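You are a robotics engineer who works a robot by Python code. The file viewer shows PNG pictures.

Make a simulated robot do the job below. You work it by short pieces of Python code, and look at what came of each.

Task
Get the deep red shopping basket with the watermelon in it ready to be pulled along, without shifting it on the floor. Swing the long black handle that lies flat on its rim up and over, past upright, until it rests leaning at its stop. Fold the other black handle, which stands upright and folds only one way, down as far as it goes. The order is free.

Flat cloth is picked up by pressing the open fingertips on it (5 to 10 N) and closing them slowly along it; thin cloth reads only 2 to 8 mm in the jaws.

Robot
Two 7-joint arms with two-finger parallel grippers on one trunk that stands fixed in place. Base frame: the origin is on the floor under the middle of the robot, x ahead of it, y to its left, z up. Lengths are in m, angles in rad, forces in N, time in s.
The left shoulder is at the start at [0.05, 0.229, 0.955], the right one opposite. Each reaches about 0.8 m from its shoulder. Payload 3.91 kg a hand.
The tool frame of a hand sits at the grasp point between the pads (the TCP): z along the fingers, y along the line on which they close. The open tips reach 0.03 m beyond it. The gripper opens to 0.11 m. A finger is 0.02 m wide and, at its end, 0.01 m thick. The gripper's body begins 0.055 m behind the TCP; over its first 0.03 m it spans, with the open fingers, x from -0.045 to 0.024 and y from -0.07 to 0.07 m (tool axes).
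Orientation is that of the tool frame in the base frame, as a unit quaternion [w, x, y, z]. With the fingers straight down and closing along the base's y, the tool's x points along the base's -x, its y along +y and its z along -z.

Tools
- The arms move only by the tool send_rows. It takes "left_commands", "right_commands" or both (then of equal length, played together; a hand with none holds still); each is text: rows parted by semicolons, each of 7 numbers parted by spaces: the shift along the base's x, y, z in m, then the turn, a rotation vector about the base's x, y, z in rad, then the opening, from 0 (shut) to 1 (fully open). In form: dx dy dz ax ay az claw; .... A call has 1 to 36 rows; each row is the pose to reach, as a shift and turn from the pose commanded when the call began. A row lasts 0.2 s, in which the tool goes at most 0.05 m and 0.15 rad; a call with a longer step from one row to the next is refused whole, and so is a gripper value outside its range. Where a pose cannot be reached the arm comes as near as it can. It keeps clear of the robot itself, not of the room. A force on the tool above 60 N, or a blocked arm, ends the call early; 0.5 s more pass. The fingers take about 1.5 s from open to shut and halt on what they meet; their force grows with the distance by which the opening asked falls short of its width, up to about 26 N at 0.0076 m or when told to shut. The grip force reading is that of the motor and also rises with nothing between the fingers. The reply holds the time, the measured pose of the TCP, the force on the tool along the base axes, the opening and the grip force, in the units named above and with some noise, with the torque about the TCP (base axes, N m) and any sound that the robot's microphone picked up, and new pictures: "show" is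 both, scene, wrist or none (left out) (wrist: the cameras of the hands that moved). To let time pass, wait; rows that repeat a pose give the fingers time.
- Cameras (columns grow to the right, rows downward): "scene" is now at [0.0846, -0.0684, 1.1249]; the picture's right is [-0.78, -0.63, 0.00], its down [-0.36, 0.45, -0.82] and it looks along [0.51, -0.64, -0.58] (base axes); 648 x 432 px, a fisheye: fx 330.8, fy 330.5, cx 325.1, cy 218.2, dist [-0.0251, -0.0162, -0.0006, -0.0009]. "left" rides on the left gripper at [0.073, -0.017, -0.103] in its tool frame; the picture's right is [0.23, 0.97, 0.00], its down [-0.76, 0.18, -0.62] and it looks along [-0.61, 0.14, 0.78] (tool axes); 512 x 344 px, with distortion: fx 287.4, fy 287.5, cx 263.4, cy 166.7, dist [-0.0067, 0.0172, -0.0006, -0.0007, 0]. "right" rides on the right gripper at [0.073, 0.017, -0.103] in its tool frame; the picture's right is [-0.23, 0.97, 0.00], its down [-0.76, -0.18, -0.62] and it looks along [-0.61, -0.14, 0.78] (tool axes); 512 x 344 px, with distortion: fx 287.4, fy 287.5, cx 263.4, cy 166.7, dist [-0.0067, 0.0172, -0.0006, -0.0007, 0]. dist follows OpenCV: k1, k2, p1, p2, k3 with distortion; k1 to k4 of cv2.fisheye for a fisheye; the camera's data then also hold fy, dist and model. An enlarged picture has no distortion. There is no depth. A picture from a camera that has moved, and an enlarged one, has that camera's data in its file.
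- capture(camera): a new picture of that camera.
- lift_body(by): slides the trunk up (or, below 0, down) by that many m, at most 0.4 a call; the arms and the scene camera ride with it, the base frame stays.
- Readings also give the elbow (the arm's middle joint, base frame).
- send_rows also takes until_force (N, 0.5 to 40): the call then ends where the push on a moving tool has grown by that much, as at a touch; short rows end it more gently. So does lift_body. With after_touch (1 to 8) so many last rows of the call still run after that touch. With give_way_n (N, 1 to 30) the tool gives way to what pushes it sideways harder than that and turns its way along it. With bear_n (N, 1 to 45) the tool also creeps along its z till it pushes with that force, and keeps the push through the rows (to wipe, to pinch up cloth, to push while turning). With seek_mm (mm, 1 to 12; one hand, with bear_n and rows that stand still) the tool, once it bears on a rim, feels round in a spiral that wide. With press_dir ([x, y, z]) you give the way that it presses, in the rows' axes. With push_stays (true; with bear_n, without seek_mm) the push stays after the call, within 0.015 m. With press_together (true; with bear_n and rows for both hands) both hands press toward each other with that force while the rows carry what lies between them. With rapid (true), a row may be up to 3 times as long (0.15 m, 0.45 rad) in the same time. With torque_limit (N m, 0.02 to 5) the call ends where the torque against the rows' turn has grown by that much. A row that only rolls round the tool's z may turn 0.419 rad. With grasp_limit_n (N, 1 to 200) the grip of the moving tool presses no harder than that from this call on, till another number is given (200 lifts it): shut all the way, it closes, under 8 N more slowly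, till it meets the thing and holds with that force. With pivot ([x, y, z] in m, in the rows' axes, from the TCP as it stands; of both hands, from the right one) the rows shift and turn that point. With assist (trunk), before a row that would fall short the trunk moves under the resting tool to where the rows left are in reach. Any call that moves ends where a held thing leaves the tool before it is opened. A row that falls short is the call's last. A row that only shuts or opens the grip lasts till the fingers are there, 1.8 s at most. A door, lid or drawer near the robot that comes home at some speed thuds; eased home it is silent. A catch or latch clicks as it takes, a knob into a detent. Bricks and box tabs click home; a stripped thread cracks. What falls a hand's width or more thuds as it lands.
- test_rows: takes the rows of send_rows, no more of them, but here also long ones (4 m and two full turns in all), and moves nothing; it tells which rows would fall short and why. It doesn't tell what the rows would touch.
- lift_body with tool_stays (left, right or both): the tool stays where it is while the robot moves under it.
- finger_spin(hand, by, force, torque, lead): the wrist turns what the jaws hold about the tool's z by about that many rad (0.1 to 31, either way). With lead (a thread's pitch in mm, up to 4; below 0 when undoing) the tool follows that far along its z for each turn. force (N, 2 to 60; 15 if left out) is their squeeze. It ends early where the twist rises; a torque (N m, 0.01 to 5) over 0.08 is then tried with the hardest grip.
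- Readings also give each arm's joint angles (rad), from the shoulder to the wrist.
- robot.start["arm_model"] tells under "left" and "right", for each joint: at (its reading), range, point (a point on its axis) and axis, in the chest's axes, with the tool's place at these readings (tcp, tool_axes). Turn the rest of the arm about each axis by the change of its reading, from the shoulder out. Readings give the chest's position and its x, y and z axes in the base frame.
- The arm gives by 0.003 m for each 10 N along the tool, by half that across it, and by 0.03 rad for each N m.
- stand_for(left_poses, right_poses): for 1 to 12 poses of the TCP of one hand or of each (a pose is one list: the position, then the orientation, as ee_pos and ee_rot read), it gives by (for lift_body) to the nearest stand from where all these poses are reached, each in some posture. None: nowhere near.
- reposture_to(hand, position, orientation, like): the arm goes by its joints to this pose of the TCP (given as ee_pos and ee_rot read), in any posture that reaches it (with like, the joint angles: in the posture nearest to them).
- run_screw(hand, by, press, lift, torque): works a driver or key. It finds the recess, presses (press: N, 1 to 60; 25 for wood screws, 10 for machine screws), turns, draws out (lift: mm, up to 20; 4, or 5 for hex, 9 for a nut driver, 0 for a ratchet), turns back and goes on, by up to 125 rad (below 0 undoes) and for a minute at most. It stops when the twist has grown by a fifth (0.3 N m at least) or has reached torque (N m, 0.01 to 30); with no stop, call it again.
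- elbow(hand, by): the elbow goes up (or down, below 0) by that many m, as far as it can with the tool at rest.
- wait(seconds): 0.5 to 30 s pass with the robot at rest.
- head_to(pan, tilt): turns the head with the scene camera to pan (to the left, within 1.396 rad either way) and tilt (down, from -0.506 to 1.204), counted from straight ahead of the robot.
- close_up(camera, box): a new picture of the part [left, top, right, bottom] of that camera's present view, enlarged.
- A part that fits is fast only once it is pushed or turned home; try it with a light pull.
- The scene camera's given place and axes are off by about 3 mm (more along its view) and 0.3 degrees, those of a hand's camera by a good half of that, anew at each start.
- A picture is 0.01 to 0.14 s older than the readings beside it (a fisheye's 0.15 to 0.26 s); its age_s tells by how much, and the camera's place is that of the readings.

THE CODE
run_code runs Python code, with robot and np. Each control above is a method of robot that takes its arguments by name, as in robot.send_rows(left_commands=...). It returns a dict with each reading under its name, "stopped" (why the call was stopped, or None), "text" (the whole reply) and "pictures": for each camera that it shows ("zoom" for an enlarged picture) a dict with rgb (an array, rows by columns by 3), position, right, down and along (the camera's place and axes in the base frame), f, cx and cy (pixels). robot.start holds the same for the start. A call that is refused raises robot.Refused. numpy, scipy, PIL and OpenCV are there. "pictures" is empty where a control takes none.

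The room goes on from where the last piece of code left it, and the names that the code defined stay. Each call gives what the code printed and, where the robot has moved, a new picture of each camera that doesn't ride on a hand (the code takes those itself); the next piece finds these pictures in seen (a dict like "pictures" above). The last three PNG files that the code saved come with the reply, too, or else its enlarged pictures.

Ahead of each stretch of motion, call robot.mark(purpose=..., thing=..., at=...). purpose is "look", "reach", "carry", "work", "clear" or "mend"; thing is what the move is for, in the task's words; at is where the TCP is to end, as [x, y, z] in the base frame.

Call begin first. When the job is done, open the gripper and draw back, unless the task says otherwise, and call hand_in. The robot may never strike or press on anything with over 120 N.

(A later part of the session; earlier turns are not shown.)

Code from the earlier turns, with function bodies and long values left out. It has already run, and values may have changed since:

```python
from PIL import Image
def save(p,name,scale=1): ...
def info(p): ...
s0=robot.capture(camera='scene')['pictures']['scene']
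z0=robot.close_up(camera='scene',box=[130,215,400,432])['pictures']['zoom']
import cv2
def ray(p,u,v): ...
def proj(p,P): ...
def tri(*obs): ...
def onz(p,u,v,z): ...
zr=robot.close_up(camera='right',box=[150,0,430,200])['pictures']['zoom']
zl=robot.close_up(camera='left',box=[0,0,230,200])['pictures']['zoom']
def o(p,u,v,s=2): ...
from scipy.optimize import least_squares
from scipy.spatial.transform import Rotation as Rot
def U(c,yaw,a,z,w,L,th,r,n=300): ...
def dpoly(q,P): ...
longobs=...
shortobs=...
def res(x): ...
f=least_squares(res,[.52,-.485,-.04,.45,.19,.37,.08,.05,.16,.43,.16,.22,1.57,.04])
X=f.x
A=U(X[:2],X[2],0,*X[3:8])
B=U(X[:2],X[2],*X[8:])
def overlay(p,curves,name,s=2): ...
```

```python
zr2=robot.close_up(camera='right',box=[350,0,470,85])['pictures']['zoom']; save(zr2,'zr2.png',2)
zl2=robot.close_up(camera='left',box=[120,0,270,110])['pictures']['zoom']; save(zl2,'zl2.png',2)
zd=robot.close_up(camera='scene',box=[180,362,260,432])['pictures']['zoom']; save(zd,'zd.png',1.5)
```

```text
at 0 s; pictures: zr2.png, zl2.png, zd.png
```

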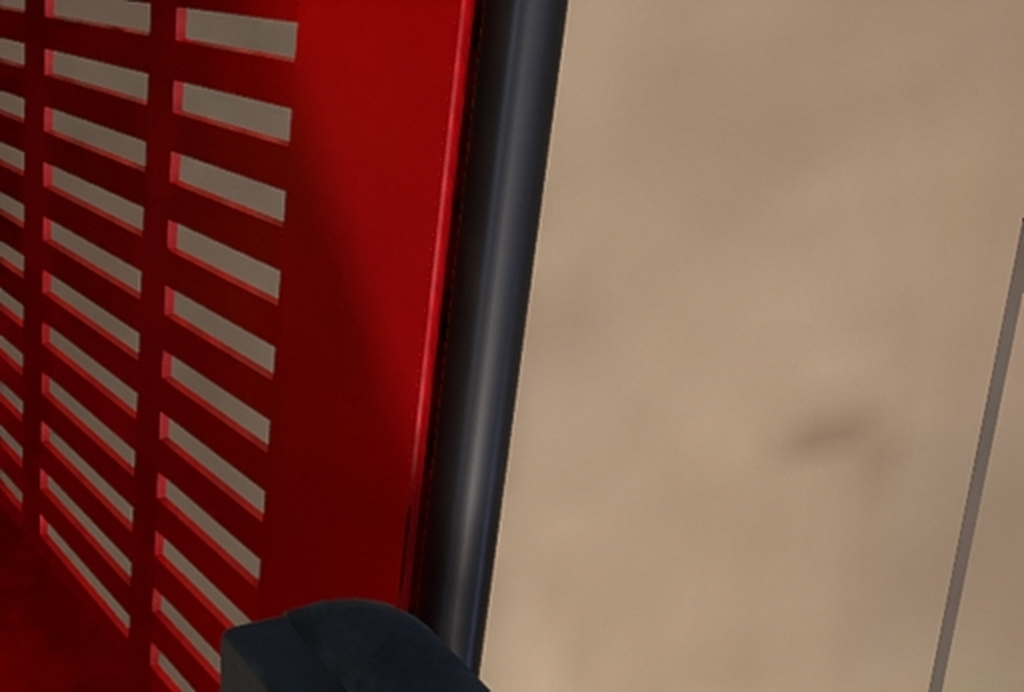

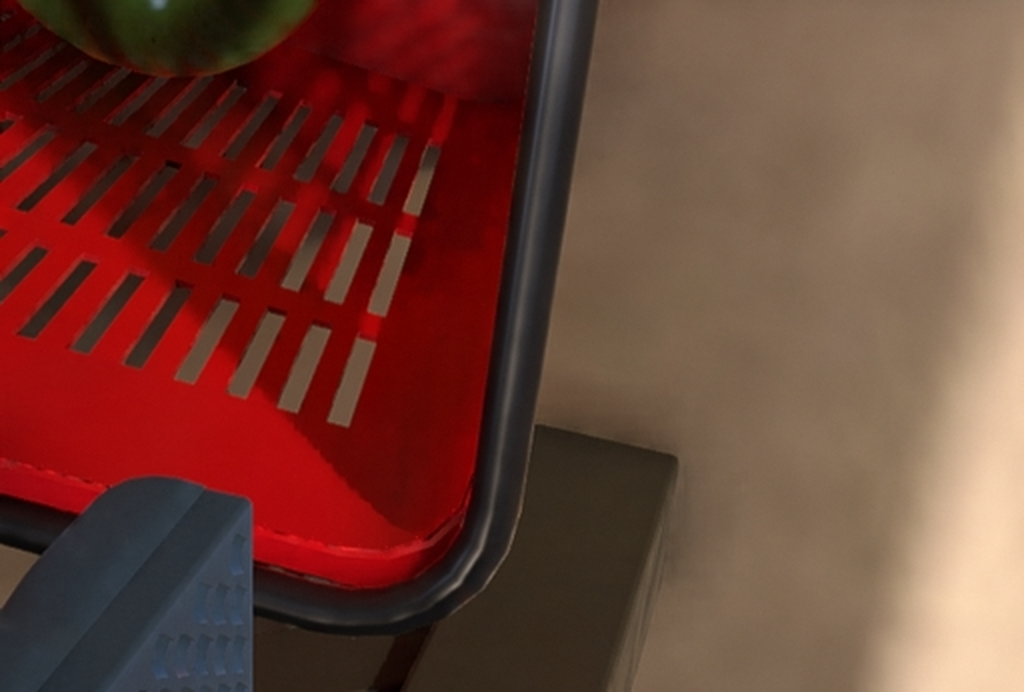

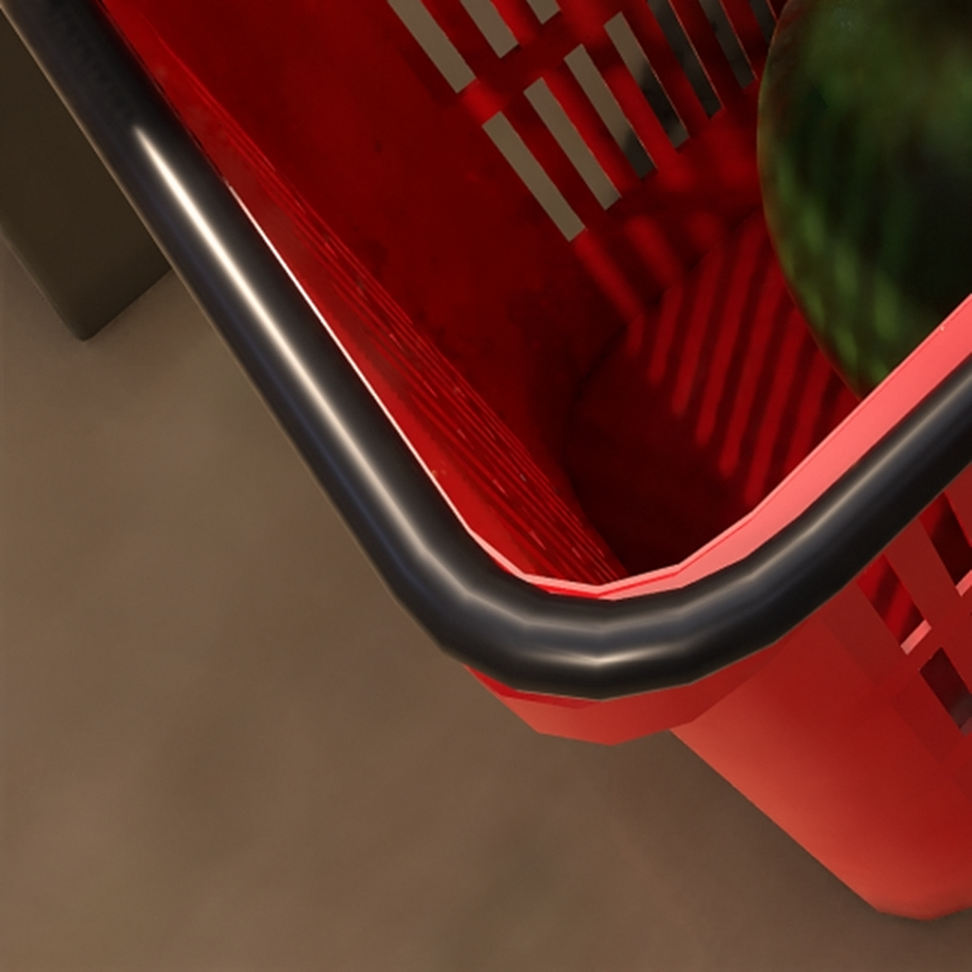

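```python
def adj(p,e):
    q=dict(p);R=Rot.from_rotvec(e[:3]).as_matrix()
    for k in('right','down','along'): q[k]=R@p[k]
    q['position']=p['position']+e[3:];return q
def RR(c,yaw,a,z,w,l,r):
    ex=np.array([np.cos(yaw),np.sin(yaw),0]);ey=np.array([-np.sin(yaw),np.cos(yaw),0])
    C=np.array([c[0],c[1],z])+a*ey;P=[]
    for i,(sx,sy) in enumerate([(1,1),(-1,1),(-1,-1),(1,-1)]):
        for t in np.linspace(0,np.pi/2,6)+i*np.pi/2:
            P.append(C+ex*(sx*(w-r)+r*np.cos(t))+ey*(sy*(l-r)+r*np.sin(t)))
    return np.array(P+[P[0]])
inner=[o(za,*k,1.5) for k in [(0,876),(250,620),(500,368),(640,228),(678,140),(640,45),(575,0)]]+[o(zd,*k,1.5) for k in [(960,305),(760,505),(610,586),(470,528),(300,287)]]+\
 [o(zb,*k,1.5) for k in [(100,722),(350,568),(620,395),(810,293),(950,345)]]+[o(zr,*k) for k in [(400,13),(200,52),(100,115),(140,265),(200,440),(280,543),(500,522),(750,490)]]+\
 [o(zr2,*k) for k in [(461,10),(436,250),(413,480)]]+[o(zl2,*k) for k in [(50,472),(300,537),(400,549)]]+[o(z0,*k) for k in [(1000,322),(1070,370)]]
outer=[o(za,*k,1.5) for k in [(100,842),(300,640),(540,397),(700,236),(748,140),(720,52),(660,3)]]+[o(zb,*k,1.5) for k in [(100,695),(400,505),(660,340),(810,268),(940,318)]]+[o(zr,*k) for k in [(100,232),(150,355),(200,483),(280,554)]]
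longobs2=longobs+[o(zr2,*k) for k in [(527,10),(492,300),(460,560)]]+[o(zl2,*k) for k in [(570,10),(537,220),(508,420),(330,611)]]+[o(zd,*k,1.5) for k in [(100,85),(250,305),(400,520),(600,650),(800,568),(950,430)]]+[o(za,*k,1.5) for k in [(500,560),(300,757),(120,935)]]
shortobs2=shortobs+[o(zb,*k,1.5) for k in [(300,300),(500,463),(700,625),(800,735),(852,900),(290,608),(225,400)]]
def camid(p): return 0 if abs(p['position'][0]-.0846)<.01 else 1 if p['position'][1]<-.2 else 2
def res2(x):
    cx,cy,yaw,z,w,L,th,r,a2,z2,w2,L2,th2,r2,ar,zr_,wr,lr,rr,tw=x[:20];E=x[20:].reshape(3,6)
    A=U((cx,cy),yaw,0,z,w,L,th,r);B=U((cx,cy),yaw,a2,z2,w2,L2,th2,r2)
    I=RR((cx,cy),yaw,ar,zr_,wr,lr,rr);O=RR((cx,cy),yaw,ar,zr_,wr+tw,lr+tw,rr+tw)
    R=[]
    for obs,C in((longobs2,A),(shortobs2,B),(inner,I),(outer,O)):
        cache={}
        for p,u,v in obs:
            if id(p) not in cache: cache[id(p)]=proj(adj(p,E[camid(p)]),C)
            R.append(dpoly(np.array([u,v]),cache[id(p)])/p['f']/.0015)
    for (p,u,v),P,s in [(o(za,575,472,1.5),A[0],.002),(o(zb,600,378,1.5),A[-1],.004),(o(zr,377,547),A[-1],.004),(o(zl,40,186),A[-1],.004),(o(zb,321,696,1.5),B[-1],.002),(o(zr,572,457),B[-1],.003),(o(zl,346,195),B[-1],.003)]:
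        R+=list((proj(adj(p,E[camid(p)]),P)[0]-[u,v])/p['f']/s)
    R+=list(E[0,:3]/.004)+list(E[0,3:]/.003)+list(E[1:,:3].ravel()/.0025)+list(E[1:,3:].ravel()/.0017)
    return np.array(R)
f2=least_squares(res2,np.r_[X,.125,.465,.165,.24,.04,.015,np.zeros(18)],x_scale=.01,loss='soft_l1',max_nfev=60)
Y=f2.x;print(Y[:20].round(4),Y[20:].reshape(3,6).round(4),np.sqrt((f2.fun**2).mean()))
A=U(Y[:2],Y[2],0,*Y[3:8]);B=U(Y[:2],Y[2],*Y[8:14])
print(A[[0,8,9,-1]].round(4),B[[0,8,9,-1]].round(4))
# bar diameters
def ang(p,a,b,s): return np.arccos(ray(*o(p,*a,s))[1]@ray(*o(p,*b,s))[1])
P=onz(*o(zl2,570,10),A[8,2]);print('long d',ang(zl2,(539,6),(600,14),2)*np.linalg.norm(P-zl2['position']))
P=onz(*o(zb,500,463,1.5),B[8,2]);print('short d',ang(zb,(517,438),(480,485),1.5)*np.linalg.norm(P-zb['position']))
q=[0,0,1,0]
for x in(.45,.48,.52): print(x,robot.stand_for(right_poses=[[x,-.32,.67]+q,[x-.01,-.545,.44]+q,[x-.01,-.54,.40]+q,[x+.01,-.11,.495]+q,[x-.02,-.68,.80]+q,[x-.02,-.485,.85]+q])['text'])
```

```text
[ 0.5265 -0.4853 -0.0549  0.4536  0.1936  0.375   0.0599  0.0667  0.1628
  0.4304  0.156   0.2309  1.5769  0.0434  0.131   0.4669  0.1704  0.2323
  0.0427  0.0121] [[-0.0007  0.0001 -0.0026 -0.0016 -0.0006 -0.0007]
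 [ 0.0013  0.0023  0.0001  0.0001  0.0004 -0.0008]
 [ 0.0014 -0.0002  0.0008  0.0004 -0.0002  0.0011]] 1.372579667186716
[[ 0.3332 -0.4746  0.4536]
 [ 0.4203 -0.1045  0.476 ]
 [ 0.6738 -0.1184  0.476 ]
 [ 0.7199 -0.4959  0.4536]] [[ 0.3797 -0.3142  0.4304]
 [ 0.423  -0.318   0.6613]
 [ 0.6478 -0.3303  0.6613]
 [ 0.6912 -0.3313  0.4304]]
long d 0.017542825641351976
short d 0.01591859186810917
0.45 by: None
0.48 by: None
0.52 by: None
at 0 s; pictures: scene
```

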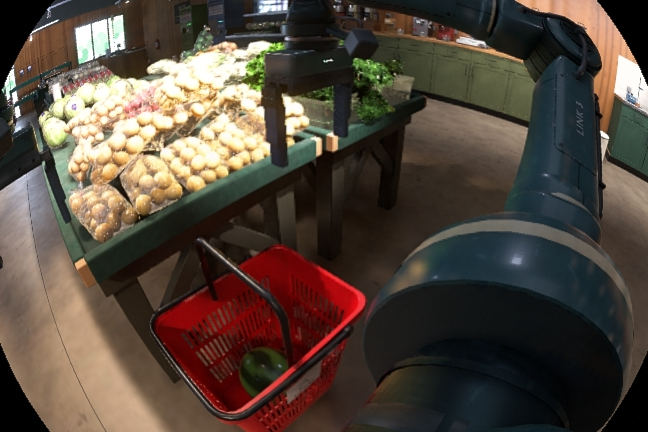

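```python
yaw=Y[2];ex=np.array([np.cos(yaw),np.sin(yaw),0]);ey=np.array([-np.sin(yaw),np.cos(yaw),0]);ez=np.array([0,0,1.])
HL=np.array([Y[0],Y[1],Y[3]]);LL=Y[5];HS=np.array([Y[0],Y[1],Y[9]])+Y[8]*ey;LS=Y[11]
R0=Rot.from_matrix(np.stack([-ex,ey,-ez],1))
def ori(t): return Rot.from_rotvec(ex*np.radians(t))*R0
def rad(th): th=np.radians(th);return np.cos(th)*ey+np.sin(th)*ez
def tan(th): return rad(th+90)
def wq(R): x,y,z,w=R.as_quat();return [w,x,y,z]
def fromq(q): return Rot.from_quat([q[1],q[2],q[3],q[0]])
def pose(p,R): return [float(v) for v in list(p)+wq(R)]
us=-.06;ul=-.07
PS=[pose(HS+us*ex+LS*rad(t)+.006*ez,ori(0)) for t in(90,135,180,190)]
PL=[pose(HL+ul*ex+LL*rad(t)-.018*ori(-20).as_matrix()[:,2],ori(-20)) for t in(3.4,45,90,110,125)]
print(robot.stand_for(right_poses=PS)['text'],robot.stand_for(right_poses=PL)['text'],robot.stand_for(right_poses=PS+PL)['text'])
for p in PS+PL: print(np.round(p,3),robot.stand_for(right_poses=[p])['text'])
```

```text
by: None by: -0.1 by: None
[ 0.476 -0.319  0.667  0.     0.027  1.     0.   ] by: 0.0
[ 0.467 -0.482  0.6    0.     0.027  1.     0.   ] by: -0.1
[ 0.463 -0.55   0.436  0.     0.027  1.     0.   ] by: -0.1
[ 0.463 -0.547  0.396  0.     0.027  1.     0.   ] by: None
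[ 0.477 -0.101  0.493 -0.005  0.027  0.984 -0.174] by: -0.1
[ 0.471 -0.211  0.736 -0.005  0.027  0.984 -0.174] by: 0.0
[ 0.457 -0.475  0.845 -0.005  0.027  0.984 -0.174] by: 0.0
[ 0.45  -0.603  0.823 -0.005  0.027  0.984 -0.174] by: 0.0
[ 0.445 -0.69   0.778 -0.005  0.027  0.984 -0.174] by: 0.0
at 0 s; pictures: scene
```

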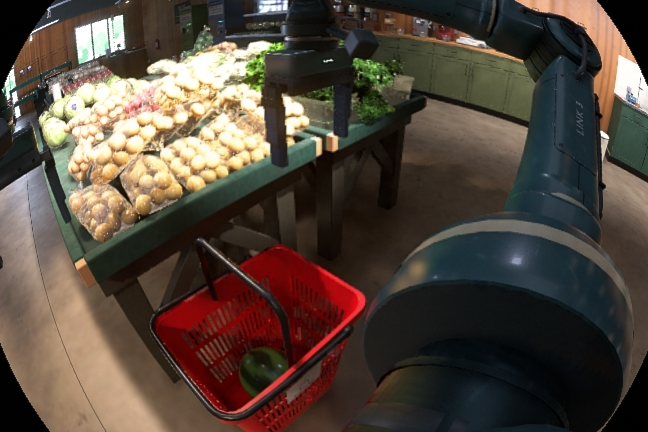

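```python
AM=robot.start['arm_model']
def fk(q,hand='right',cz=.9556):
    m=AM[hand];R=np.eye(3);t=np.zeros(3);pts=[]
    for i in range(7):
        p=np.array(m['point'][i]);a=np.array(m['axis'][i]);a=a/np.linalg.norm(a)
        pts.append(R@p+t+[0,0,cz])
        Ri=Rot.from_rotvec(a*(q[i]-m['at'][i])).as_matrix()
        t=t+R@(p-Ri@p);R=R@Ri
    return R@np.array(m['tcp'])+t+[0,0,cz],R@np.array(m['tool_axes']).T,np.array(pts)
def ik(p,R,q0,cz,hand='right'):
    rg=np.array(AM[hand]['range'])
    def r(q):
        P,M,_=fk(q,hand,cz);return np.r_[P-p,.2*(Rot.from_matrix(M)*R.inv()).as_rotvec(),.003*(q-q0)]
    s=least_squares(r,np.clip(q0,rg[:,0]+.02,rg[:,1]-.02),bounds=(rg[:,0]+.01,rg[:,1]-.01));return s.x,np.linalg.norm(s.fun[:6])
for dz in(-.1,-.14):
    q=np.array(AM['right']['at'])
    for p in PS+PL:
        q,e=ik(np.array(p[:3]),fromq(p[3:]),q,.9556+dz);print(dz,np.round(p[:3],3),q.round(2),round(e,4),fk(q,'right',.9556+dz)[2][3].round(3))
def rows(p0,Rs,way):
    return '; '.join(' '.join('%.5f'%v for v in list(np.array(p)-p0)+list((R*Rs.inv()).as_rotvec())+[g]) for p,R,g in way)
st=robot.start;p0=np.array(st['right_ee_pos']);Rs=fromq(st['right_ee_rot'])
for dz in(.1,.14):
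    print(robot.test_rows(right_commands=rows(p0,Rs,[(np.array(p[:3])+[0,0,dz],fromq(p[3:]),.5) for p in PS]))['text'])
```

```text
-0.1 [ 0.476 -0.319  0.667] [-0.84  2.4   0.48  1.69  2.1  -1.04  0.56] 0.0 [ 0.236 -0.432  1.   ]
-0.1 [ 0.467 -0.482  0.6  ] [-0.98  2.14  0.4   1.4   2.05 -1.02  0.13] 0.0 [ 0.205 -0.485  0.938]
-0.1 [ 0.463 -0.55   0.436] [-1.14  2.26  0.    1.38  2.48 -0.43 -0.2 ] 0.069 [ 0.237 -0.469  0.919]
-0.1 [ 0.463 -0.547  0.396] [-1.14  2.22 -0.    1.44  2.37 -0.35 -0.12] 0.0993 [ 0.229 -0.476  0.916]
-0.1 [ 0.477 -0.101  0.493] [-1.14  2.56  0.68  1.96  1.54 -0.79  1.3 ] 0.1452 [ 0.298 -0.39   0.952]
-0.1 [ 0.471 -0.211  0.736] [-1.14  2.56  1.18  1.68  1.74 -1.7   1.05] 0.0007 [ 0.297 -0.385  0.96 ]
-0.1 [ 0.457 -0.475  0.845] [-0.86  2.07  1.12  1.47  1.53 -1.91  0.31] 0.0 [ 0.18  -0.493  0.955]
-0.1 [ 0.45  -0.603  0.823] [-0.88  1.97  1.05  1.18  1.4  -1.78 -0.06] 0.0 [ 0.162 -0.508  0.935]
-0.1 [ 0.445 -0.69   0.778] [-1.02  1.98  1.03  0.86  1.42 -1.58 -0.31] 0.0001 [ 0.175 -0.506  0.919]
-0.14 [ 0.476 -0.319  0.667] [-0.75  2.4   0.49  1.68  2.15 -1.13  0.54] 0.0 [ 0.223 -0.432  0.975]
-0.14 [ 0.467 -0.482  0.6  ] [-0.86  2.14  0.38  1.42  2.06 -1.11  0.13] 0.0 [ 0.193 -0.487  0.914]
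-0.14 [ 0.463 -0.55   0.436] [-1.14  2.3   0.    1.3   2.58 -0.54 -0.27] 0.0407 [ 0.246 -0.46   0.883]
-0.14 [ 0.463 -0.547  0.396] [-1.14  2.27 -0.    1.38  2.48 -0.43 -0.2 ] 0.0686 [ 0.239 -0.467  0.88 ]
-0.14 [ 0.477 -0.101  0.493] [-1.14  2.56  0.77  1.95  1.59 -0.9   1.28] 0.1252 [ 0.298 -0.389  0.913]
-0.14 [ 0.471 -0.211  0.736] [-1.1   2.56  1.24  1.65  1.77 -1.79  1.02] 0.0002 [ 0.293 -0.385  0.931]
-0.14 [ 0.457 -0.475  0.845] [-0.83  2.11  1.17  1.39  1.54 -1.99  0.26] 0.0001 [ 0.185 -0.485  0.928]
-0.14 [ 0.45  -0.603  0.823] [-0.85  2.02  1.09  1.1   1.39 -1.85 -0.12] 0.0 [ 0.17  -0.5    0.909]
-0.14 [ 0.445 -0.69   0.778] [-0.98  2.03  1.07  0.78  1.39 -1.65 -0.37] 0.0001 [ 0.183 -0.499  0.893]
right hand would fall short: row 3, 4 (row 3: joint 1 at its end (1 is at the shoulder); short by 0.095 m and 0.0 rad; another posture of the arm reaches the last pose; with assist the robot looks for a place from which the rows are in reach)
right hand would fall short: row 3, 4 (row 3: joint 1 at its end (1 is at the shoulder); short by 0.056 m and 0.0 rad; another posture of the arm reaches the last pose; with assist the robot looks for a place from which the rows are in reach)
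at 0 s; pictures: scene
```

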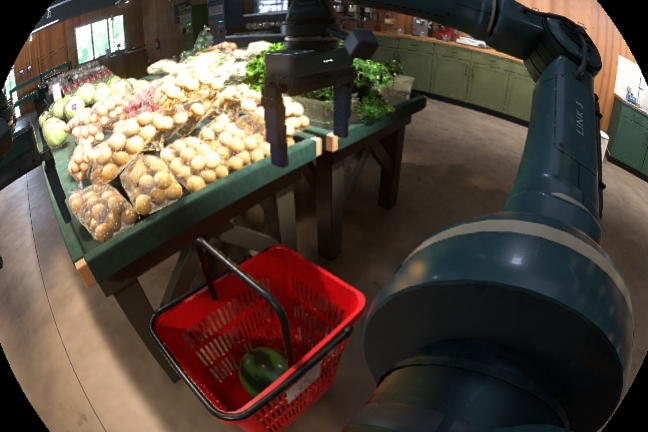

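```python
rg=np.array(AM['right']['range']);rng=np.random.default_rng(0)
cz=.9556-.13
for p in [PS[0],PS[2],PS[3],PL[0],PL[1],PL[2],PL[4]]:
    S=[]
    for k in range(40):
        q0=rng.uniform(rg[:,0],rg[:,1]);q,e=ik(np.array(p[:3]),fromq(p[3:]),q0,cz);q,e=ik(np.array(p[:3]),fromq(p[3:]),q,cz)
        if e<.001:S.append(q)
    S.sort(key=lambda q:q[0]);print(np.round(p[:3],3))
    for q in S[::max(1,len(S)//12)]: print('   ',q.round(2),fk(q,'right',cz)[2][3].round(3),round(np.minimum(q-rg[:,0],rg[:,1]-q).min(),2))
```

```text
46   0.738] 0.01
    [ 1.07  0.89 -0.75  1.68  1.28 -2.    0.66] [ 0.238 -0.46   0.738] 0.01
    [ 1.07  0.89 -0.75  1.68 -1.86  2.   -2.48] [ 0.238 -0.461  0.739] 0.01
    [ 1.31  0.99 -1.11  1.68 -1.69  1.82 -2.44] [ 0.231 -0.479  0.786] 0.19
    [ 1.53  1.03 -1.41  1.68  1.56 -1.69  0.71] [ 0.227 -0.484  0.821] 0.31
    [ 1.67  1.03 -1.61  1.68  1.63 -1.61  0.71] [ 0.225 -0.485  0.843] 0.39
    [ 1.81  1.02 -1.8   1.68 -1.45  1.54 -2.44] [ 0.224 -0.484  0.864] 0.47
    [ 1.91  1.01 -1.93  1.68 -1.4   1.49 -2.45] [ 0.223 -0.481  0.879] 0.52
    [ 2.22 -0.39  2.39  1.68 -2.19 -1.07 -0.82] [ 0.291 -0.123  0.991] 0.01
    [ 2.22 -0.39  2.39  1.68  0.95  1.07  2.32] [ 0.291 -0.123  0.991] 0.01
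    [ 2.22 -0.39  2.39  1.68  0.95  1.07  2.32] [ 0.291 -0.123  0.991] 0.01
    [ 2.22 -0.39  2.39  1.68  0.95  1.07  2.32] [ 0.291 -0.123  0.991] 0.01
    [ 2.22 -0.39  2.39  1.68  0.95  1.07  2.32] [ 0.291 -0.123  0.991] 0.01
    [ 2.32 -0.27  2.56  1.68 -2.39 -0.95 -0.7 ] [ 0.282 -0.156  1.019] 0.01
    [ 2.32 -0.27  2.56  1.68  0.75  0.95  2.44] [ 0.282 -0.156  1.019] 0.01
    [ 2.32 -0.27  2.56  1.68  0.75  0.95  2.44] [ 0.282 -0.156  1.019] 0.01
[ 0.463 -0.55   0.436]
    [ 0.54  0.65  0.1   0.96  0.48 -1.64 -0.37] [ 0.193 -0.418  0.624] 0.37
    [ 0.56  0.84 -0.31  0.96  0.87 -1.51 -0.21] [ 0.179 -0.456  0.658] 0.5
    [ 0.57  0.52  0.34  0.96  0.21 -1.68 -0.5 ] [ 0.21  -0.388  0.612] 0.32
    [0.71 0.31 0.77 0.96 2.85 1.67 2.39] [ 0.25  -0.337  0.614] 0.01
    [0.93 0.17 1.23 0.96 2.33 1.53 2.16] [ 0.297 -0.3    0.651] 0.47
    [1.2  0.14 1.71 0.96 1.83 1.3  2.03] [ 0.332 -0.293  0.713] 0.55
    [1.33 0.18 1.95 0.96 1.58 1.16 2.01] [ 0.341 -0.302  0.746] 0.58
    [ 1.43  1.04 -2.14  0.96  1.95 -0.97 -0.12] [ 0.218 -0.488  0.79 ] 0.42
    [1.5  0.28 2.3  0.96 1.17 0.96 2.05] [ 0.342 -0.33   0.792] 0.27
    [ 1.51  1.01 -2.31  0.96 -1.07  0.92  2.99] [ 0.227 -0.483  0.801] 0.01
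    [ 1.6   0.95 -2.55  0.96 -0.88  0.85  2.93] [ 0.241 -0.474  0.814] 0.02
    [ 1.6   0.39  2.56  0.96 -2.32 -0.83 -0.98] [ 0.333 -0.358  0.818] 0.01
    [1.6  0.39 2.56 0.96 0.82 0.84 2.16] [ 0.333 -0.358  0.818] 0.01
[ 0.463 -0.547  0.396]
    [ 0.54  0.67 -0.05  0.84  0.6  -1.49 -0.34] [ 0.193 -0.421  0.628] 0.52
    [ 0.59  0.46  0.42  0.84  0.11 -1.56 -0.55] [ 0.217 -0.374  0.608] 0.44
    [ 0.63  0.86 -0.57  0.84  1.03 -1.34 -0.2 ] [ 0.187 -0.457  0.665] 0.67
    [ 0.75  0.94 -0.92  0.84 -1.87  1.23  2.99] [ 0.192 -0.471  0.691] 0.01
    [ 0.77  0.26  0.97  0.84 -0.49 -1.51 -0.82] [ 0.264 -0.324  0.621] 0.49
    [1.1  0.18 1.69 0.84 1.91 1.25 2.1 ] [ 0.318 -0.303  0.687] 0.58
    [ 1.13  1.   -1.75  0.84  1.77 -1.   -0.14] [ 0.216 -0.479  0.744] 0.81
    [ 1.25  0.22  2.    0.84 -1.56 -1.1  -1.07] [ 0.331 -0.313  0.723] 0.56
    [ 1.26  0.97 -2.03  0.84  1.96 -0.93 -0.17] [ 0.228 -0.475  0.76 ] 0.53
    [ 1.37  0.29  2.28  0.84 -1.88 -0.96 -1.05] [ 0.334 -0.332  0.753] 0.28
    [ 1.46  0.39  2.56  0.84 -2.24 -0.84 -0.97] [ 0.329 -0.357  0.778] 0.01
    [1.46 0.39 2.56 0.84 0.9  0.84 2.17] [ 0.329 -0.357  0.778] 0.01
[ 0.477 -0.101  0.493]
    [ 0.91  0.2  -1.09  1.38  0.67 -2.    0.96] [ 0.298 -0.274  0.644] 0.01
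    [ 0.91  0.2  -1.09  1.38  0.67 -2.    0.96] [ 0.298 -0.274  0.644] 0.01
    [ 0.91  0.2  -1.09  1.38 -2.47  2.   -2.18] [ 0.298 -0.274  0.644] 0.01
    [ 0.91  0.2  -1.09  1.38 -2.47  2.   -2.18] [ 0.298 -0.274  0.644] 0.01
    [ 1.02  0.25 -1.26  1.38 -2.3   1.92 -2.08] [ 0.313 -0.286  0.67 ] 0.09
    [ 1.23  0.28 -1.57  1.38  1.13 -1.74  1.18] [ 0.336 -0.295  0.723] 0.27
    [ 1.31  0.27 -1.69  1.38 -1.92  1.67 -1.93] [ 0.343 -0.294  0.744] 0.34
    [ 1.33  0.27 -1.72  1.38  1.26 -1.64  1.21] [ 0.345 -0.293  0.75 ] 0.36
    [ 1.4   0.26 -1.83  1.38 -1.8   1.58 -1.91] [ 0.349 -0.289  0.769] 0.43
    [ 1.47  0.23 -1.94  1.38  1.43 -1.5   1.25] [ 0.354 -0.282  0.789] 0.51
    [ 1.48  0.23 -1.95  1.38 -1.7   1.49 -1.89] [ 0.354 -0.281  0.792] 0.52
    [ 1.49  0.23 -1.96  1.38 -1.69  1.48 -1.89] [ 0.355 -0.281  0.793] 0.52
    [ 1.61  0.16 -2.15  1.38 -1.53  1.35 -1.89] [ 0.359 -0.263  0.827] 0.41
    [ 1.73  0.07 -2.36  1.38  1.81 -1.19  1.23] [ 0.359 -0.236  0.86 ] 0.21
    [ 1.77  0.03 -2.43  1.38 -1.26  1.13 -1.93] [ 0.357 -0.224  0.871] 0.13
    [ 1.83 -0.05 -2.56  1.38 -1.11  1.04 -1.97] [ 0.353 -0.201  0.888] 0.01
    [ 1.83 -0.05 -2.56  1.38 -1.11  1.04 -1.97] [ 0.353 -0.201  0.888] 0.01
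    [ 1.83 -0.05 -2.56  1.38 -1.11  1.04 -1.97] [ 0.353 -0.201  0.888] 0.01
[ 0.471 -0.211  0.736]
    [-1.14  2.55  1.27  1.66 -1.4   1.79 -2.1 ] [ 0.296 -0.387  0.932] 0.01
    [-1.12  2.56  1.23  1.66  1.76 -1.77  1.03] [ 0.294 -0.385  0.938] 0.01
    [-1.12  2.56  1.23  1.66  1.76 -1.77  1.03] [ 0.294 -0.385  0.938] 0.01
    [-1.12  2.56  1.23  1.66  1.76 -1.77  1.03] [ 0.294 -0.385  0.938] 0.01
    [-1.12  2.56  1.23  1.66  1.76 -1.77  1.03] [ 0.294 -0.385  0.938] 0.01
    [-1.11  2.56  1.23  1.66 -1.38  1.77 -2.11] [ 0.294 -0.385  0.938] 0.01
    [ 1.76  0.62 -1.55  1.66  1.56 -2.    1.05] [ 0.309 -0.393  0.876] 0.01
    [ 1.76  0.62 -1.55  1.66  1.56 -2.    1.05] [ 0.309 -0.393  0.876] 0.01
    [ 1.76  0.62 -1.55  1.66 -1.58  2.   -2.09] [ 0.309 -0.393  0.876] 0.01
    [ 1.76  0.62 -1.55  1.66 -1.58  2.   -2.09] [ 0.309 -0.393  0.876] 0.01
    [ 1.77  0.62 -1.56  1.66 -1.57  1.99 -2.09] [ 0.308 -0.393  0.878] 0.02
    [ 1.77  0.62 -1.56  1.66 -1.57  1.99 -2.09] [ 0.308 -0.393  0.878] 0.02
    [ 1.93  0.61 -1.78  1.66 -1.45  1.85 -2.1 ] [ 0.3   -0.39   0.916] 0.16
    [ 1.99  0.6  -1.86  1.66  1.73 -1.8   1.04] [ 0.297 -0.387  0.929] 0.21
    [ 2.17  0.53 -2.12  1.66  1.89 -1.63  1.  ] [ 0.284 -0.37   0.974] 0.38
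    [ 2.25  0.48 -2.24  1.66  1.96 -1.55  0.97] [ 0.277 -0.358  0.993] 0.33
    [ 2.44  0.29 -2.55  1.66 -0.93  1.32 -2.3 ] [ 0.257 -0.308  1.043] 0.02
[ 0.457 -0.475  0.845]
    [-0.89  2.09  1.24  1.41  1.5  -2.    0.27] [ 0.187 -0.489  0.927] 0.01
    [-0.76  2.12  1.03  1.41  1.59 -1.92  0.27] [ 0.179 -0.484  0.947] 0.09
    [-0.74  2.13  1.    1.41  1.6  -1.91  0.27] [ 0.178 -0.483  0.95 ] 0.1
    [-0.38  2.49  0.2   1.41 -1.03  1.48 -2.99] [ 0.161 -0.414  1.049] 0.01
    [ 1.52 -0.1   0.79  1.41 -1.5  -2.   -1.23] [ 0.36  -0.211  0.823] 0.01
    [ 1.55 -0.13  0.84  1.41  1.59  1.95  1.91] [ 0.359 -0.203  0.831] 0.05
    [ 1.83 -0.29  1.28  1.41  1.23  1.64  1.97] [ 0.342 -0.16   0.907] 0.12
    [ 2.2  -0.29  1.84  1.41  0.77  1.32  2.17] [ 0.297 -0.159  1.   ] 0.11
    [ 2.25  1.05 -1.91  1.41  1.5  -2.    0.27] [ 0.187 -0.489  0.927] 0.01
    [ 2.25  1.05 -1.91  1.41  1.5  -2.    0.27] [ 0.187 -0.489  0.927] 0.01
    [ 2.25  1.05 -1.91  1.41  1.5  -2.    0.27] [ 0.187 -0.489  0.927] 0.01
    [ 2.25  1.05 -1.91  1.41 -1.64  2.   -2.87] [ 0.187 -0.489  0.927] 0.01
    [ 2.25  1.05 -1.91  1.41 -1.64  2.   -2.87] [ 0.187 -0.489  0.927] 0.01
    [ 2.63  0.02  2.56  1.41 -0.06  1.13  2.71] [ 0.216 -0.247  1.087] 0.01
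[ 0.445 -0.69   0.778]
    [-0.8   2.1   0.59  0.8   1.69 -1.51 -0.35] [ 0.181 -0.491  0.93 ] 0.35
    [-0.79  2.56 -0.58  0.8  -0.21  1.16  2.47] [ 0.242 -0.41   0.99 ] 0.01
    [-0.79  2.11  0.56  0.8   1.72 -1.5  -0.35] [ 0.181 -0.49   0.932] 0.36
    [-0.71  2.23  0.19  0.8   2.02 -1.38 -0.39] [ 0.19  -0.473  0.959] 0.34
    [ 1.33  0.81  0.07  0.8  -0.16 -1.97 -0.82] [ 0.262 -0.454  0.794] 0.04
    [ 1.37  0.69  0.35  0.8  -0.51 -1.92 -0.95] [ 0.284 -0.431  0.796] 0.08
    [ 1.46  1.06 -0.68  0.8   0.57 -1.91 -0.54] [ 0.213 -0.493  0.823] 0.1
    [ 1.48  0.52  0.74  0.8  -1.01 -1.79 -1.1 ] [ 0.312 -0.396  0.818] 0.22
    [ 1.53  0.49  0.84  0.8  -1.14 -1.74 -1.13] [ 0.317 -0.387  0.827] 0.27
    [ 1.55  0.47  0.9   0.8  -1.2  -1.72 -1.14] [ 0.319 -0.383  0.832] 0.29
    [ 1.68  1.13 -1.16  0.8   0.9  -1.83 -0.44] [ 0.196 -0.502  0.849] 0.18
    [ 1.8   1.15 -1.41  0.8   1.04 -1.78 -0.41] [ 0.19  -0.504  0.862] 0.23
    [ 2.15  0.43  2.09  0.81 -2.68 -1.19 -0.93] [ 0.286 -0.373  0.968] 0.18
    [ 2.25  1.09 -2.3   0.8   1.53 -1.58 -0.35] [ 0.18  -0.497  0.913] 0.26
    [ 2.34  0.58  2.56  0.8  -0.2   1.16  2.46] [ 0.242 -0.409  0.99 ] 0.01
at 0 s; pictures: none, as the robot has not moved
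```

```python
barS=HS+us*ex+LS*rad(90.3)
pre=barS+[0,0,.085+.12]
qg,e=ik(pre,ori(0),np.array([1.95,1.05,-1.85,1.7,1.7,-1.7,.7]),.9556);print(barS,qg.round(2),e)
q0=np.array(AM['right']['at'])
for s in np.linspace(0,1,9):
    P,M,pts=fk(q0+(qg-q0)*s);print(P.round(3),M[:,2].round(2),pts[3].round(3))
q=qg
for p in PS+PL:
    q,e=ik(np.array(p[:3]),fromq(p[3:]),q,.9556-.12);print(np.round(p[:3],3),q.round(2),round(e,4),fk(q,'right',.9556-.12)[2][3].round(3))
```

```text
[ 0.47546439 -0.32064747  0.66130325] [ 1.96  1.   -1.79  1.63  1.79 -1.67  0.68] 7.868862485820791e-06
[ 0.341 -0.37   0.985] [ 0. -0. -1.] [ 0.07  -0.49   1.123]
[ 0.332 -0.419  0.965] [ 0.05  0.11 -0.99] [ 0.04  -0.513  1.082]
[ 0.332 -0.444  0.932] [ 0.08  0.23 -0.97] [ 0.031 -0.529  1.034]
[ 0.346 -0.445  0.896] [ 0.08  0.33 -0.94] [ 0.043 -0.538  0.991]
[ 0.37  -0.425  0.865] [ 0.06  0.39 -0.92] [ 0.073 -0.539  0.959]
[ 0.399 -0.393  0.846] [ 0.01  0.4  -0.92] [ 0.114 -0.533  0.945]
[ 0.428 -0.358  0.84 ] [-0.03  0.33 -0.94] [ 0.158 -0.52   0.951]
[ 0.454 -0.331  0.847] [-0.04  0.2  -0.98] [ 0.196 -0.502  0.978]
[ 0.475 -0.321  0.866] [ 0. -0. -1.] [ 0.222 -0.479  1.022]
[ 0.476 -0.319  0.667] [ 1.83  1.02 -1.85  1.69  1.7  -1.5   0.7 ] 0.0 [ 0.224 -0.483  0.876]
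[ 0.467 -0.482  0.6  ] [ 1.72  1.22 -1.92  1.41  1.65 -1.37  0.23] 0.0 [ 0.173 -0.514  0.847]
[ 0.463 -0.55   0.436] [ 1.28  1.05 -1.91  0.93  1.82 -1.02 -0.11] 0.0001 [ 0.212 -0.488  0.78 ]
[ 0.463 -0.547  0.396] [ 1.17  0.96 -1.88  0.8   1.88 -0.95 -0.17] 0.0 [ 0.225 -0.473  0.755]
[ 0.477 -0.101  0.493] [ 1.51  0.2  -2.03  1.36  1.49 -1.43  1.25] 0.0001 [ 0.356 -0.274  0.807]
[ 0.471 -0.211  0.736] [ 1.96  0.6  -1.86  1.66  1.71 -1.79  1.05] 0.0 [ 0.299 -0.388  0.932]
[ 0.457 -0.475  0.845] [ 2.23  1.06 -1.91  1.43  1.5  -1.98  0.29] 0.0 [ 0.186 -0.491  0.933]
[ 0.45  -0.603  0.823] [ 2.22  1.16 -1.97  1.14  1.35 -1.84 -0.09] 0.0 [ 0.167 -0.506  0.915]
[ 0.445 -0.69   0.778] [ 2.09  1.15 -2.    0.83  1.35 -1.64 -0.34] 0.0001 [ 0.179 -0.504  0.9  ]
at 0 s; pictures: none, as the robot has not moved
```

```python
robot.mark(purpose='reach',thing='upright black handle',at=[float(v) for v in barS+[0,0,.006]])
r=robot.reposture_to(hand='right',position=[float(v) for v in pre],orientation=[float(v) for v in wq(ori(0))],like=[float(v) for v in qg]);print(r['text'])
if r['stopped'] is None:
    r=robot.lift_body(by=-.12);print(r['text'])
r1=robot.capture(camera='right')['pictures']['right'];overlay(r1,[],'r1.png')
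l1=robot.capture(camera='left')['pictures']['left'];overlay(l1,[],'l1.png')
print(proj(r1,[barS+k*ex for k in(-.04,0,.05,.1)])*2)
```

```text
clock: 4.1
left_ee_pos: [0.4804, -0.0087, 0.9776]
left_ee_rot: [0.0, -0.001, 1.0, 0.0]
left_ft_force: [0.0, 0.1, 0.5]
left_moment: [0.0, 0.0, 0.02]
left_opening: 0.1102
left_grasp_force: 0.2
left_joint angles: [1.82, 0.063, -1.213, 1.138, 1.655, -2.009, 1.141]
left_elbow: [0.3491, 0.2283, 1.0391]
right_ee_pos: [0.475, -0.3203, 0.8676]
right_ee_rot: [0.0, 0.027, 1.0, 0.003]
right_ft_force: [0.8, -0.1, 0.3]
right_moment: [0.02, 0.0, -0.02]
right_opening: 0.1098
right_grasp_force: 0.1
right_joint angles: [1.915, 1.004, -1.721, 1.632, 1.766, -1.698, 0.682]
right_elbow: [0.2239, -0.4816, 1.0148]
trunk travel left (down, up): [-0.175, 0.328]
chest position: [0.0004, 0.0001, 0.9557]
chest axes: [[1.0, 0.0, 0.0001], [0.0, 1.0, 0.0], [-0.0001, 0.0, 1.0]]
head pan, tilt: [-0.89, 0.614]
clock: 6.1
left_ee_pos: [0.481, -0.0079, 0.8582]
left_ee_rot: [0.0, -0.001, 1.0, 0.0]
left_ft_force: [0.0, 0.4, -0.1]
left_moment: [0.0, -0.01, -0.01]
left_opening: 0.1102
left_grasp_force: 0.1
left_joint angles: [1.819, 0.061, -1.208, 1.136, 1.649, -2.012, 1.141]
left_elbow: [0.3467, 0.2306, 0.9176]
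right_ee_pos: [0.4753, -0.3218, 0.747]
right_ee_rot: [0.0, 0.027, 1.0, 0.003]
right_ft_force: [-0.2, 0.2, -0.2]
right_moment: [0.0, -0.02, -0.01]
right_opening: 0.1098
right_grasp_force: 0.1
right_joint angles: [1.909, 1.004, -1.716, 1.63, 1.765, -1.698, 0.682]
right_elbow: [0.224, -0.4787, 0.8954]
trunk travel left (down, up): [-0.055, 0.448]
chest position: [-0.0, -0.0007, 0.8348]
chest axes: [[1.0, 0.0, 0.0], [0.0, 1.0, 0.0], [0.0, 0.0, 1.0]]
head pan, tilt: [-0.89, 0.614]
[[492.79723004  26.67459626]
 [523.84949986 155.45190476]
 [553.17966754 277.15187463]
 [575.49160474 369.86632093]]
at 6 s; pictures: scene, r1.png, l1.png
```

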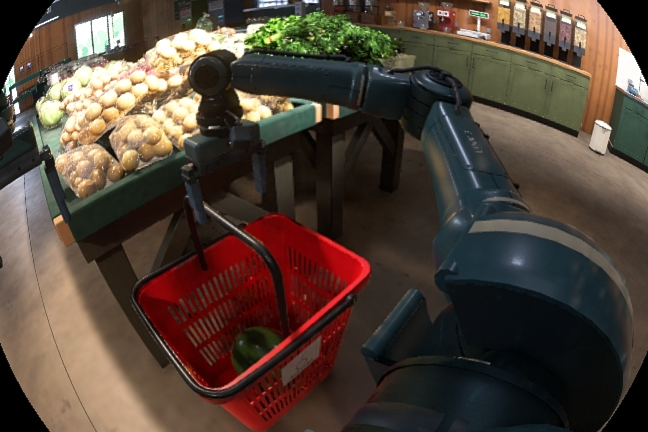

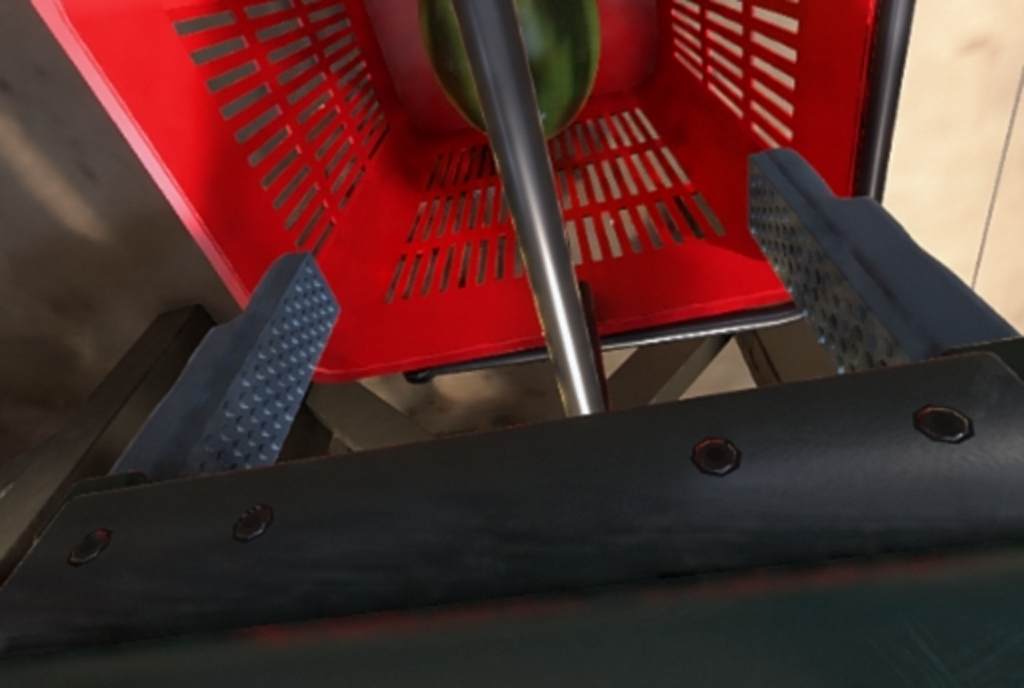

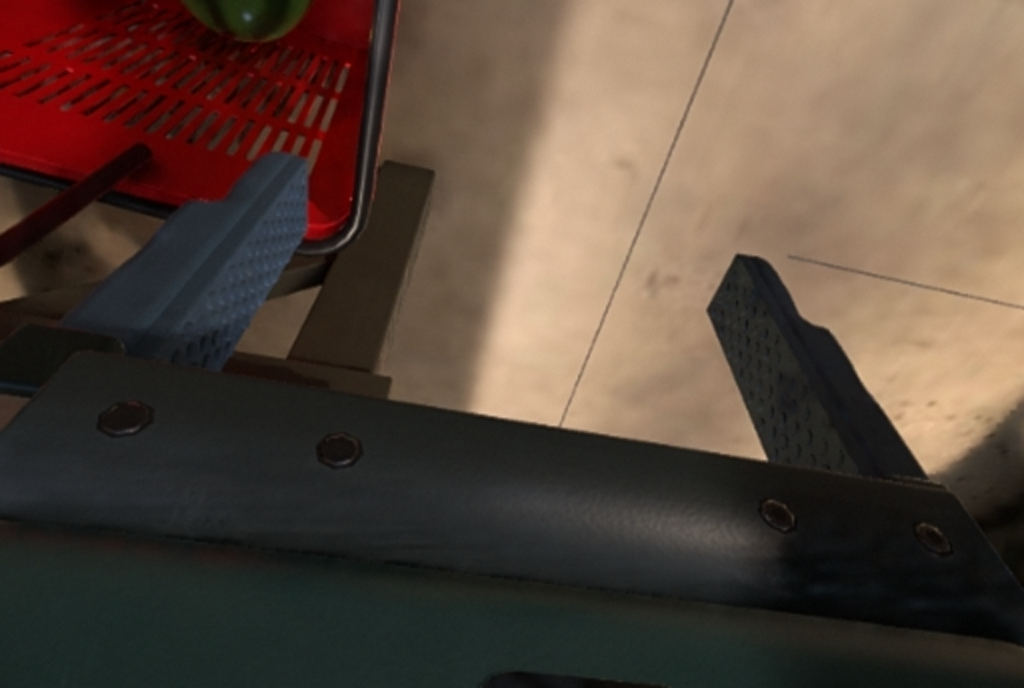

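```python
def cur(r,h='right'): return np.array(r[h+'_ee_pos']),fromq(r[h+'_ee_rot'])
def brief(r):
    print('\n'.join(l for l in r['text'].split('\n') if not l.startswith(('left_','chest','head','trunk'))))
def sm(s): return s*s*(3-2*s)
HS=HS-.001*ey;barS=barS-.0013*ey
p0,Rs=cur(r);tgt=barS+[0,0,.005]
way=[(p0+(tgt-p0)*sm(s),ori(0),1-.68*s) for s in np.linspace(0,1,7)[1:]]+[(tgt,ori(0),0)]
r=robot.send_rows(right_commands=rows(p0,Rs,way),grasp_limit_n=8,show='wrist');brief(r)
overlay(r['pictures']['right'],[],'r2.png')
```

```text
clock: 12.6
right_ee_pos: [0.4754, -0.3221, 0.6647]
right_ee_rot: [0.0, 0.028, 1.0, -0.001]
right_ft_force: [0.2, 0.2, 1.0]
right_moment: [-0.01, 0.05, 0.0]
right_opening: 0.018
right_grasp_force: 7.3
right_joint angles: [1.754, 1.033, -1.751, 1.689, 1.658, -1.539, 0.702]
right_elbow: [0.2224, -0.4864, 0.8627]
right joints allow a turn about the tool's z of: [2.269, -3.665]
at 13 s; pictures: scene, r2.png
```

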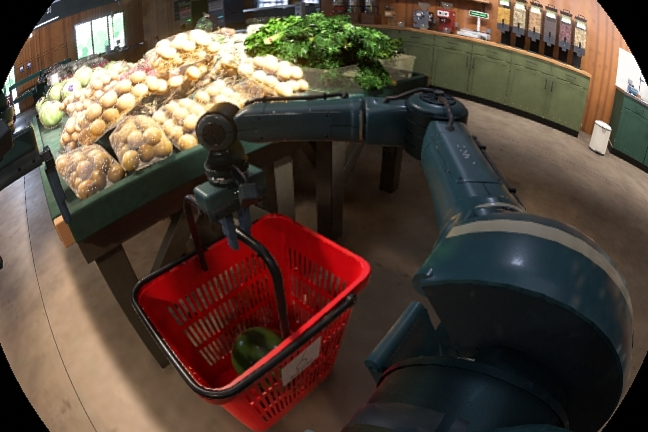

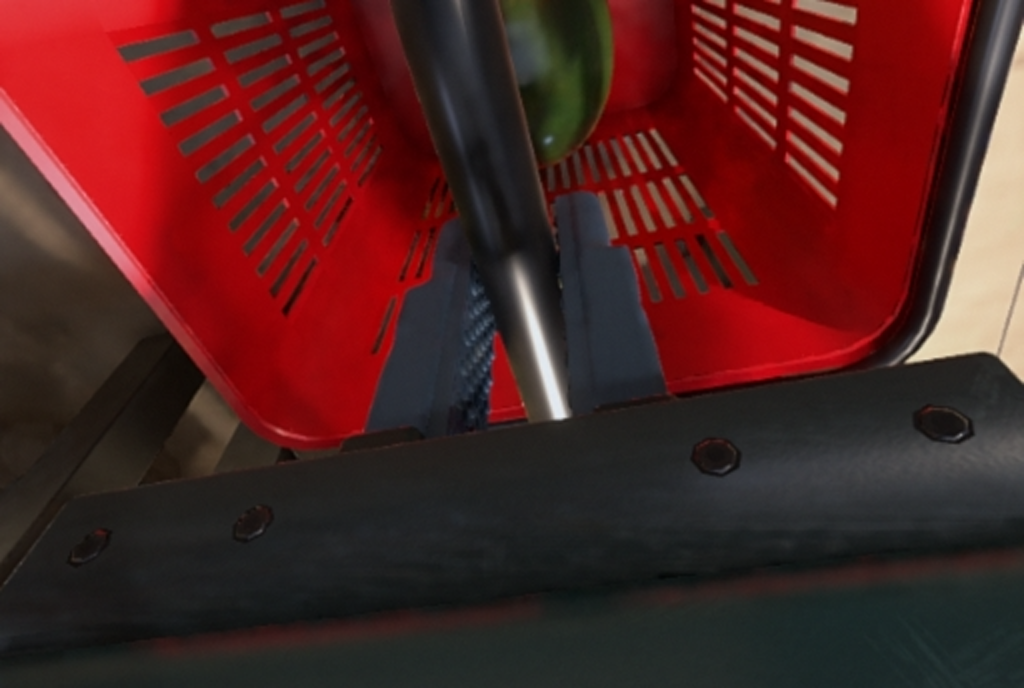

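```python
robot.mark(purpose='work',thing='upright black handle',at=[float(v) for v in HS+us*ex+LS*rad(180)+.004*ez])
def arc(r,th0,th1,L,n,dr=0,g=0,t0=0,t1=0,hold=0):
    p0,Rs=cur(r);W=[]
    for s in np.linspace(0,1,n+1)[1:]:
        th=th0+(th1-th0)*s
        W.append((p0+(L+dr*s)*rad(th)-L*rad(th0),Rot.from_rotvec(ex*np.radians((t1-t0)*s))*Rs,g))
    return rows(p0,Rs,W+[W[-1]]*hold)
def state(r,H,off):
    p,R=cur(r);b=p+off*R.as_matrix()[:,2]-H;th=np.degrees(np.arctan2(b@ez,b@ey));th=th+360 if th<-90 else th
    F=np.array(r['right_ft_force'])
    print('angle %.1f radius %.4f u %.4f F rad %.1f tan %.1f ax %.1f'%(th,np.hypot(b@ey,b@ez),b@ex,F@rad(th),F@tan(th),F@ex),r['stopped']);return th
th=state(r,HS,.0035)
r=robot.send_rows(right_commands=arc(r,th,103,LS,8),until_force=7);brief(r);th=state(r,HS,.0035)
```

```text
angle 90.4 radius 0.2308 u -0.0600 F rad 1.0 tan -0.2 ax 0.2 None
clock: 15.0
right_ee_pos: [0.4732, -0.3693, 0.6601]
right_ee_rot: [0.0, 0.027, 1.0, -0.001]
right_ft_force: [-2.4, 0.8, 0.4]
right_moment: [0.09, -0.02, 0.03]
right_opening: 0.018
right_grasp_force: 7.6
right_joint angles: [1.784, 1.117, -1.801, 1.639, 1.66, -1.527, 0.564]
right_elbow: [0.2005, -0.4954, 0.8599]
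right joints allow a turn about the tool's z of: [2.443, -3.491]
angle 102.2 radius 0.2314 u -0.0596 F rad 0.2 tan -0.7 ax -2.4 None
at 15 s; pictures: scene
```

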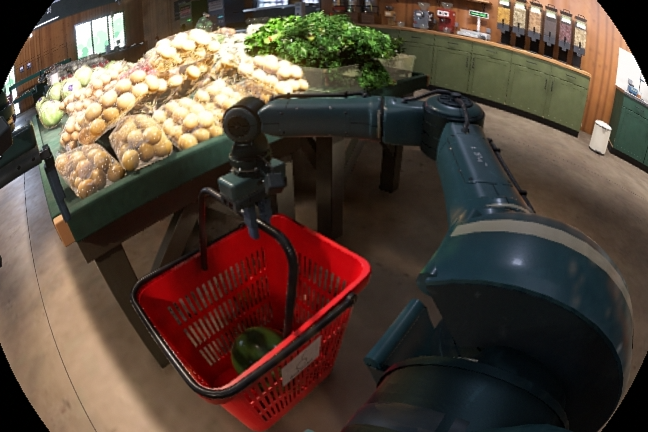

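```python
r=robot.send_rows(right_commands=arc(r,th,145,LS,11),give_way_n=4,show='wrist');brief(r);th=state(r,HS,.0035)
overlay(r['pictures']['right'],[],'r2.png')
```

```text
clock: 17.6
right_ee_pos: [0.4644, -0.5111, 0.5663]
right_ee_rot: [0.001, 0.029, 1.0, -0.001]
right_ft_force: [0.7, -0.3, -0.9]
right_moment: [0.08, 0.03, -0.04]
right_opening: 0.0181
right_grasp_force: 8.3
right_joint angles: [1.562, 1.225, -1.813, 1.311, 1.632, -1.326, 0.136]
right_elbow: [0.17, -0.5133, 0.828]
right joints allow a turn about the tool's z of: [2.793, -3.142]
angle 145.3 radius 0.2324 u -0.0606 F rad -0.3 tan 0.9 ax 0.7 None
at 18 s; pictures: scene, r2.png
```

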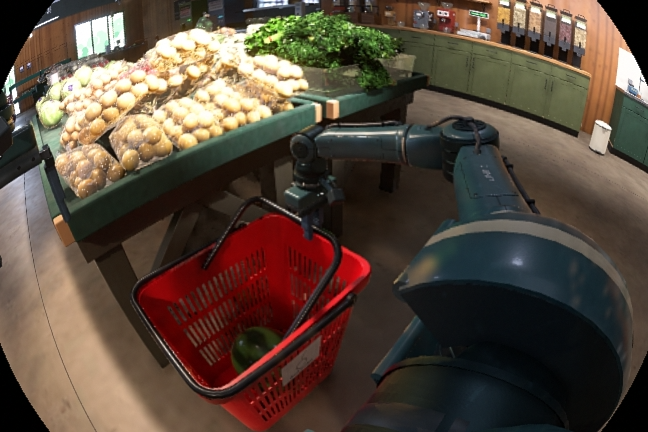

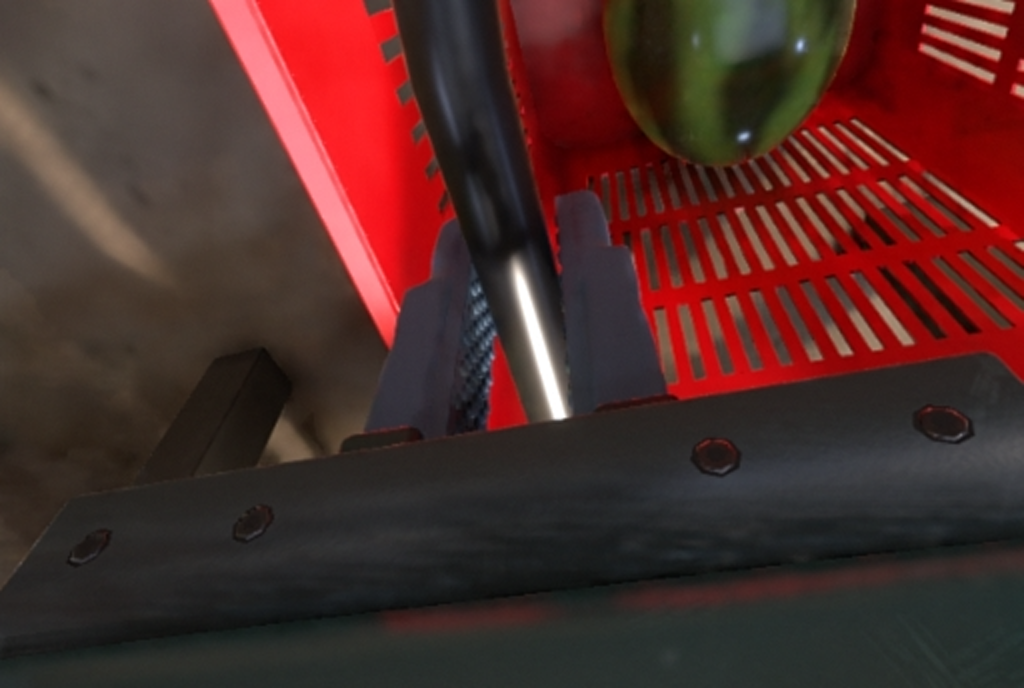

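```python
pic=r['pictures']['right'];p,R=cur(r)
def intool(pic,p,R,u,v,x=.01):
    o_,d=ray(*o(pic,u,v));o_=R.inv().apply(o_-p);d=R.inv().apply(d);return (o_+d*(x-o_[0])/d[0]).round(4)
for k in[(556,197),(597,192),(610,243),(632,252),(645,310),(667,395),(570,410),(445,222),(402,293),(367,432),(342,440)]: print(k,intool(pic,p,R,*k))
for k in[(262,20),(330,165),(392,295)]:
    P=onz(*o(pic,*k),.467);print((P-HS)@ey)
print(robot.test_rows(right_commands=arc(r,th,186,LS,12,t1=-4))['text'])
```

```text
(556, 197) [0.01   0.0094 0.0282]
(597, 192) [0.01   0.0194 0.0262]
(610, 243) [0.01   0.0198 0.0013]
(632, 252) [ 0.01    0.0236 -0.0038]
(645, 310) [ 0.01    0.0231 -0.0233]
(667, 395) [ 0.01    0.023  -0.0441]
(570, 410) [ 0.01    0.0087 -0.044 ]
(445, 222) [ 0.01   -0.0192  0.0275]
(402, 293) [ 0.01   -0.0253 -0.0022]
(367, 432) [ 0.01   -0.024  -0.0417]
(342, 440) [ 0.01   -0.0281 -0.0426]
-0.2638665004237184
-0.2638144739822414
-0.26325372393824
every row is in reach
at 18 s; pictures: scene
```

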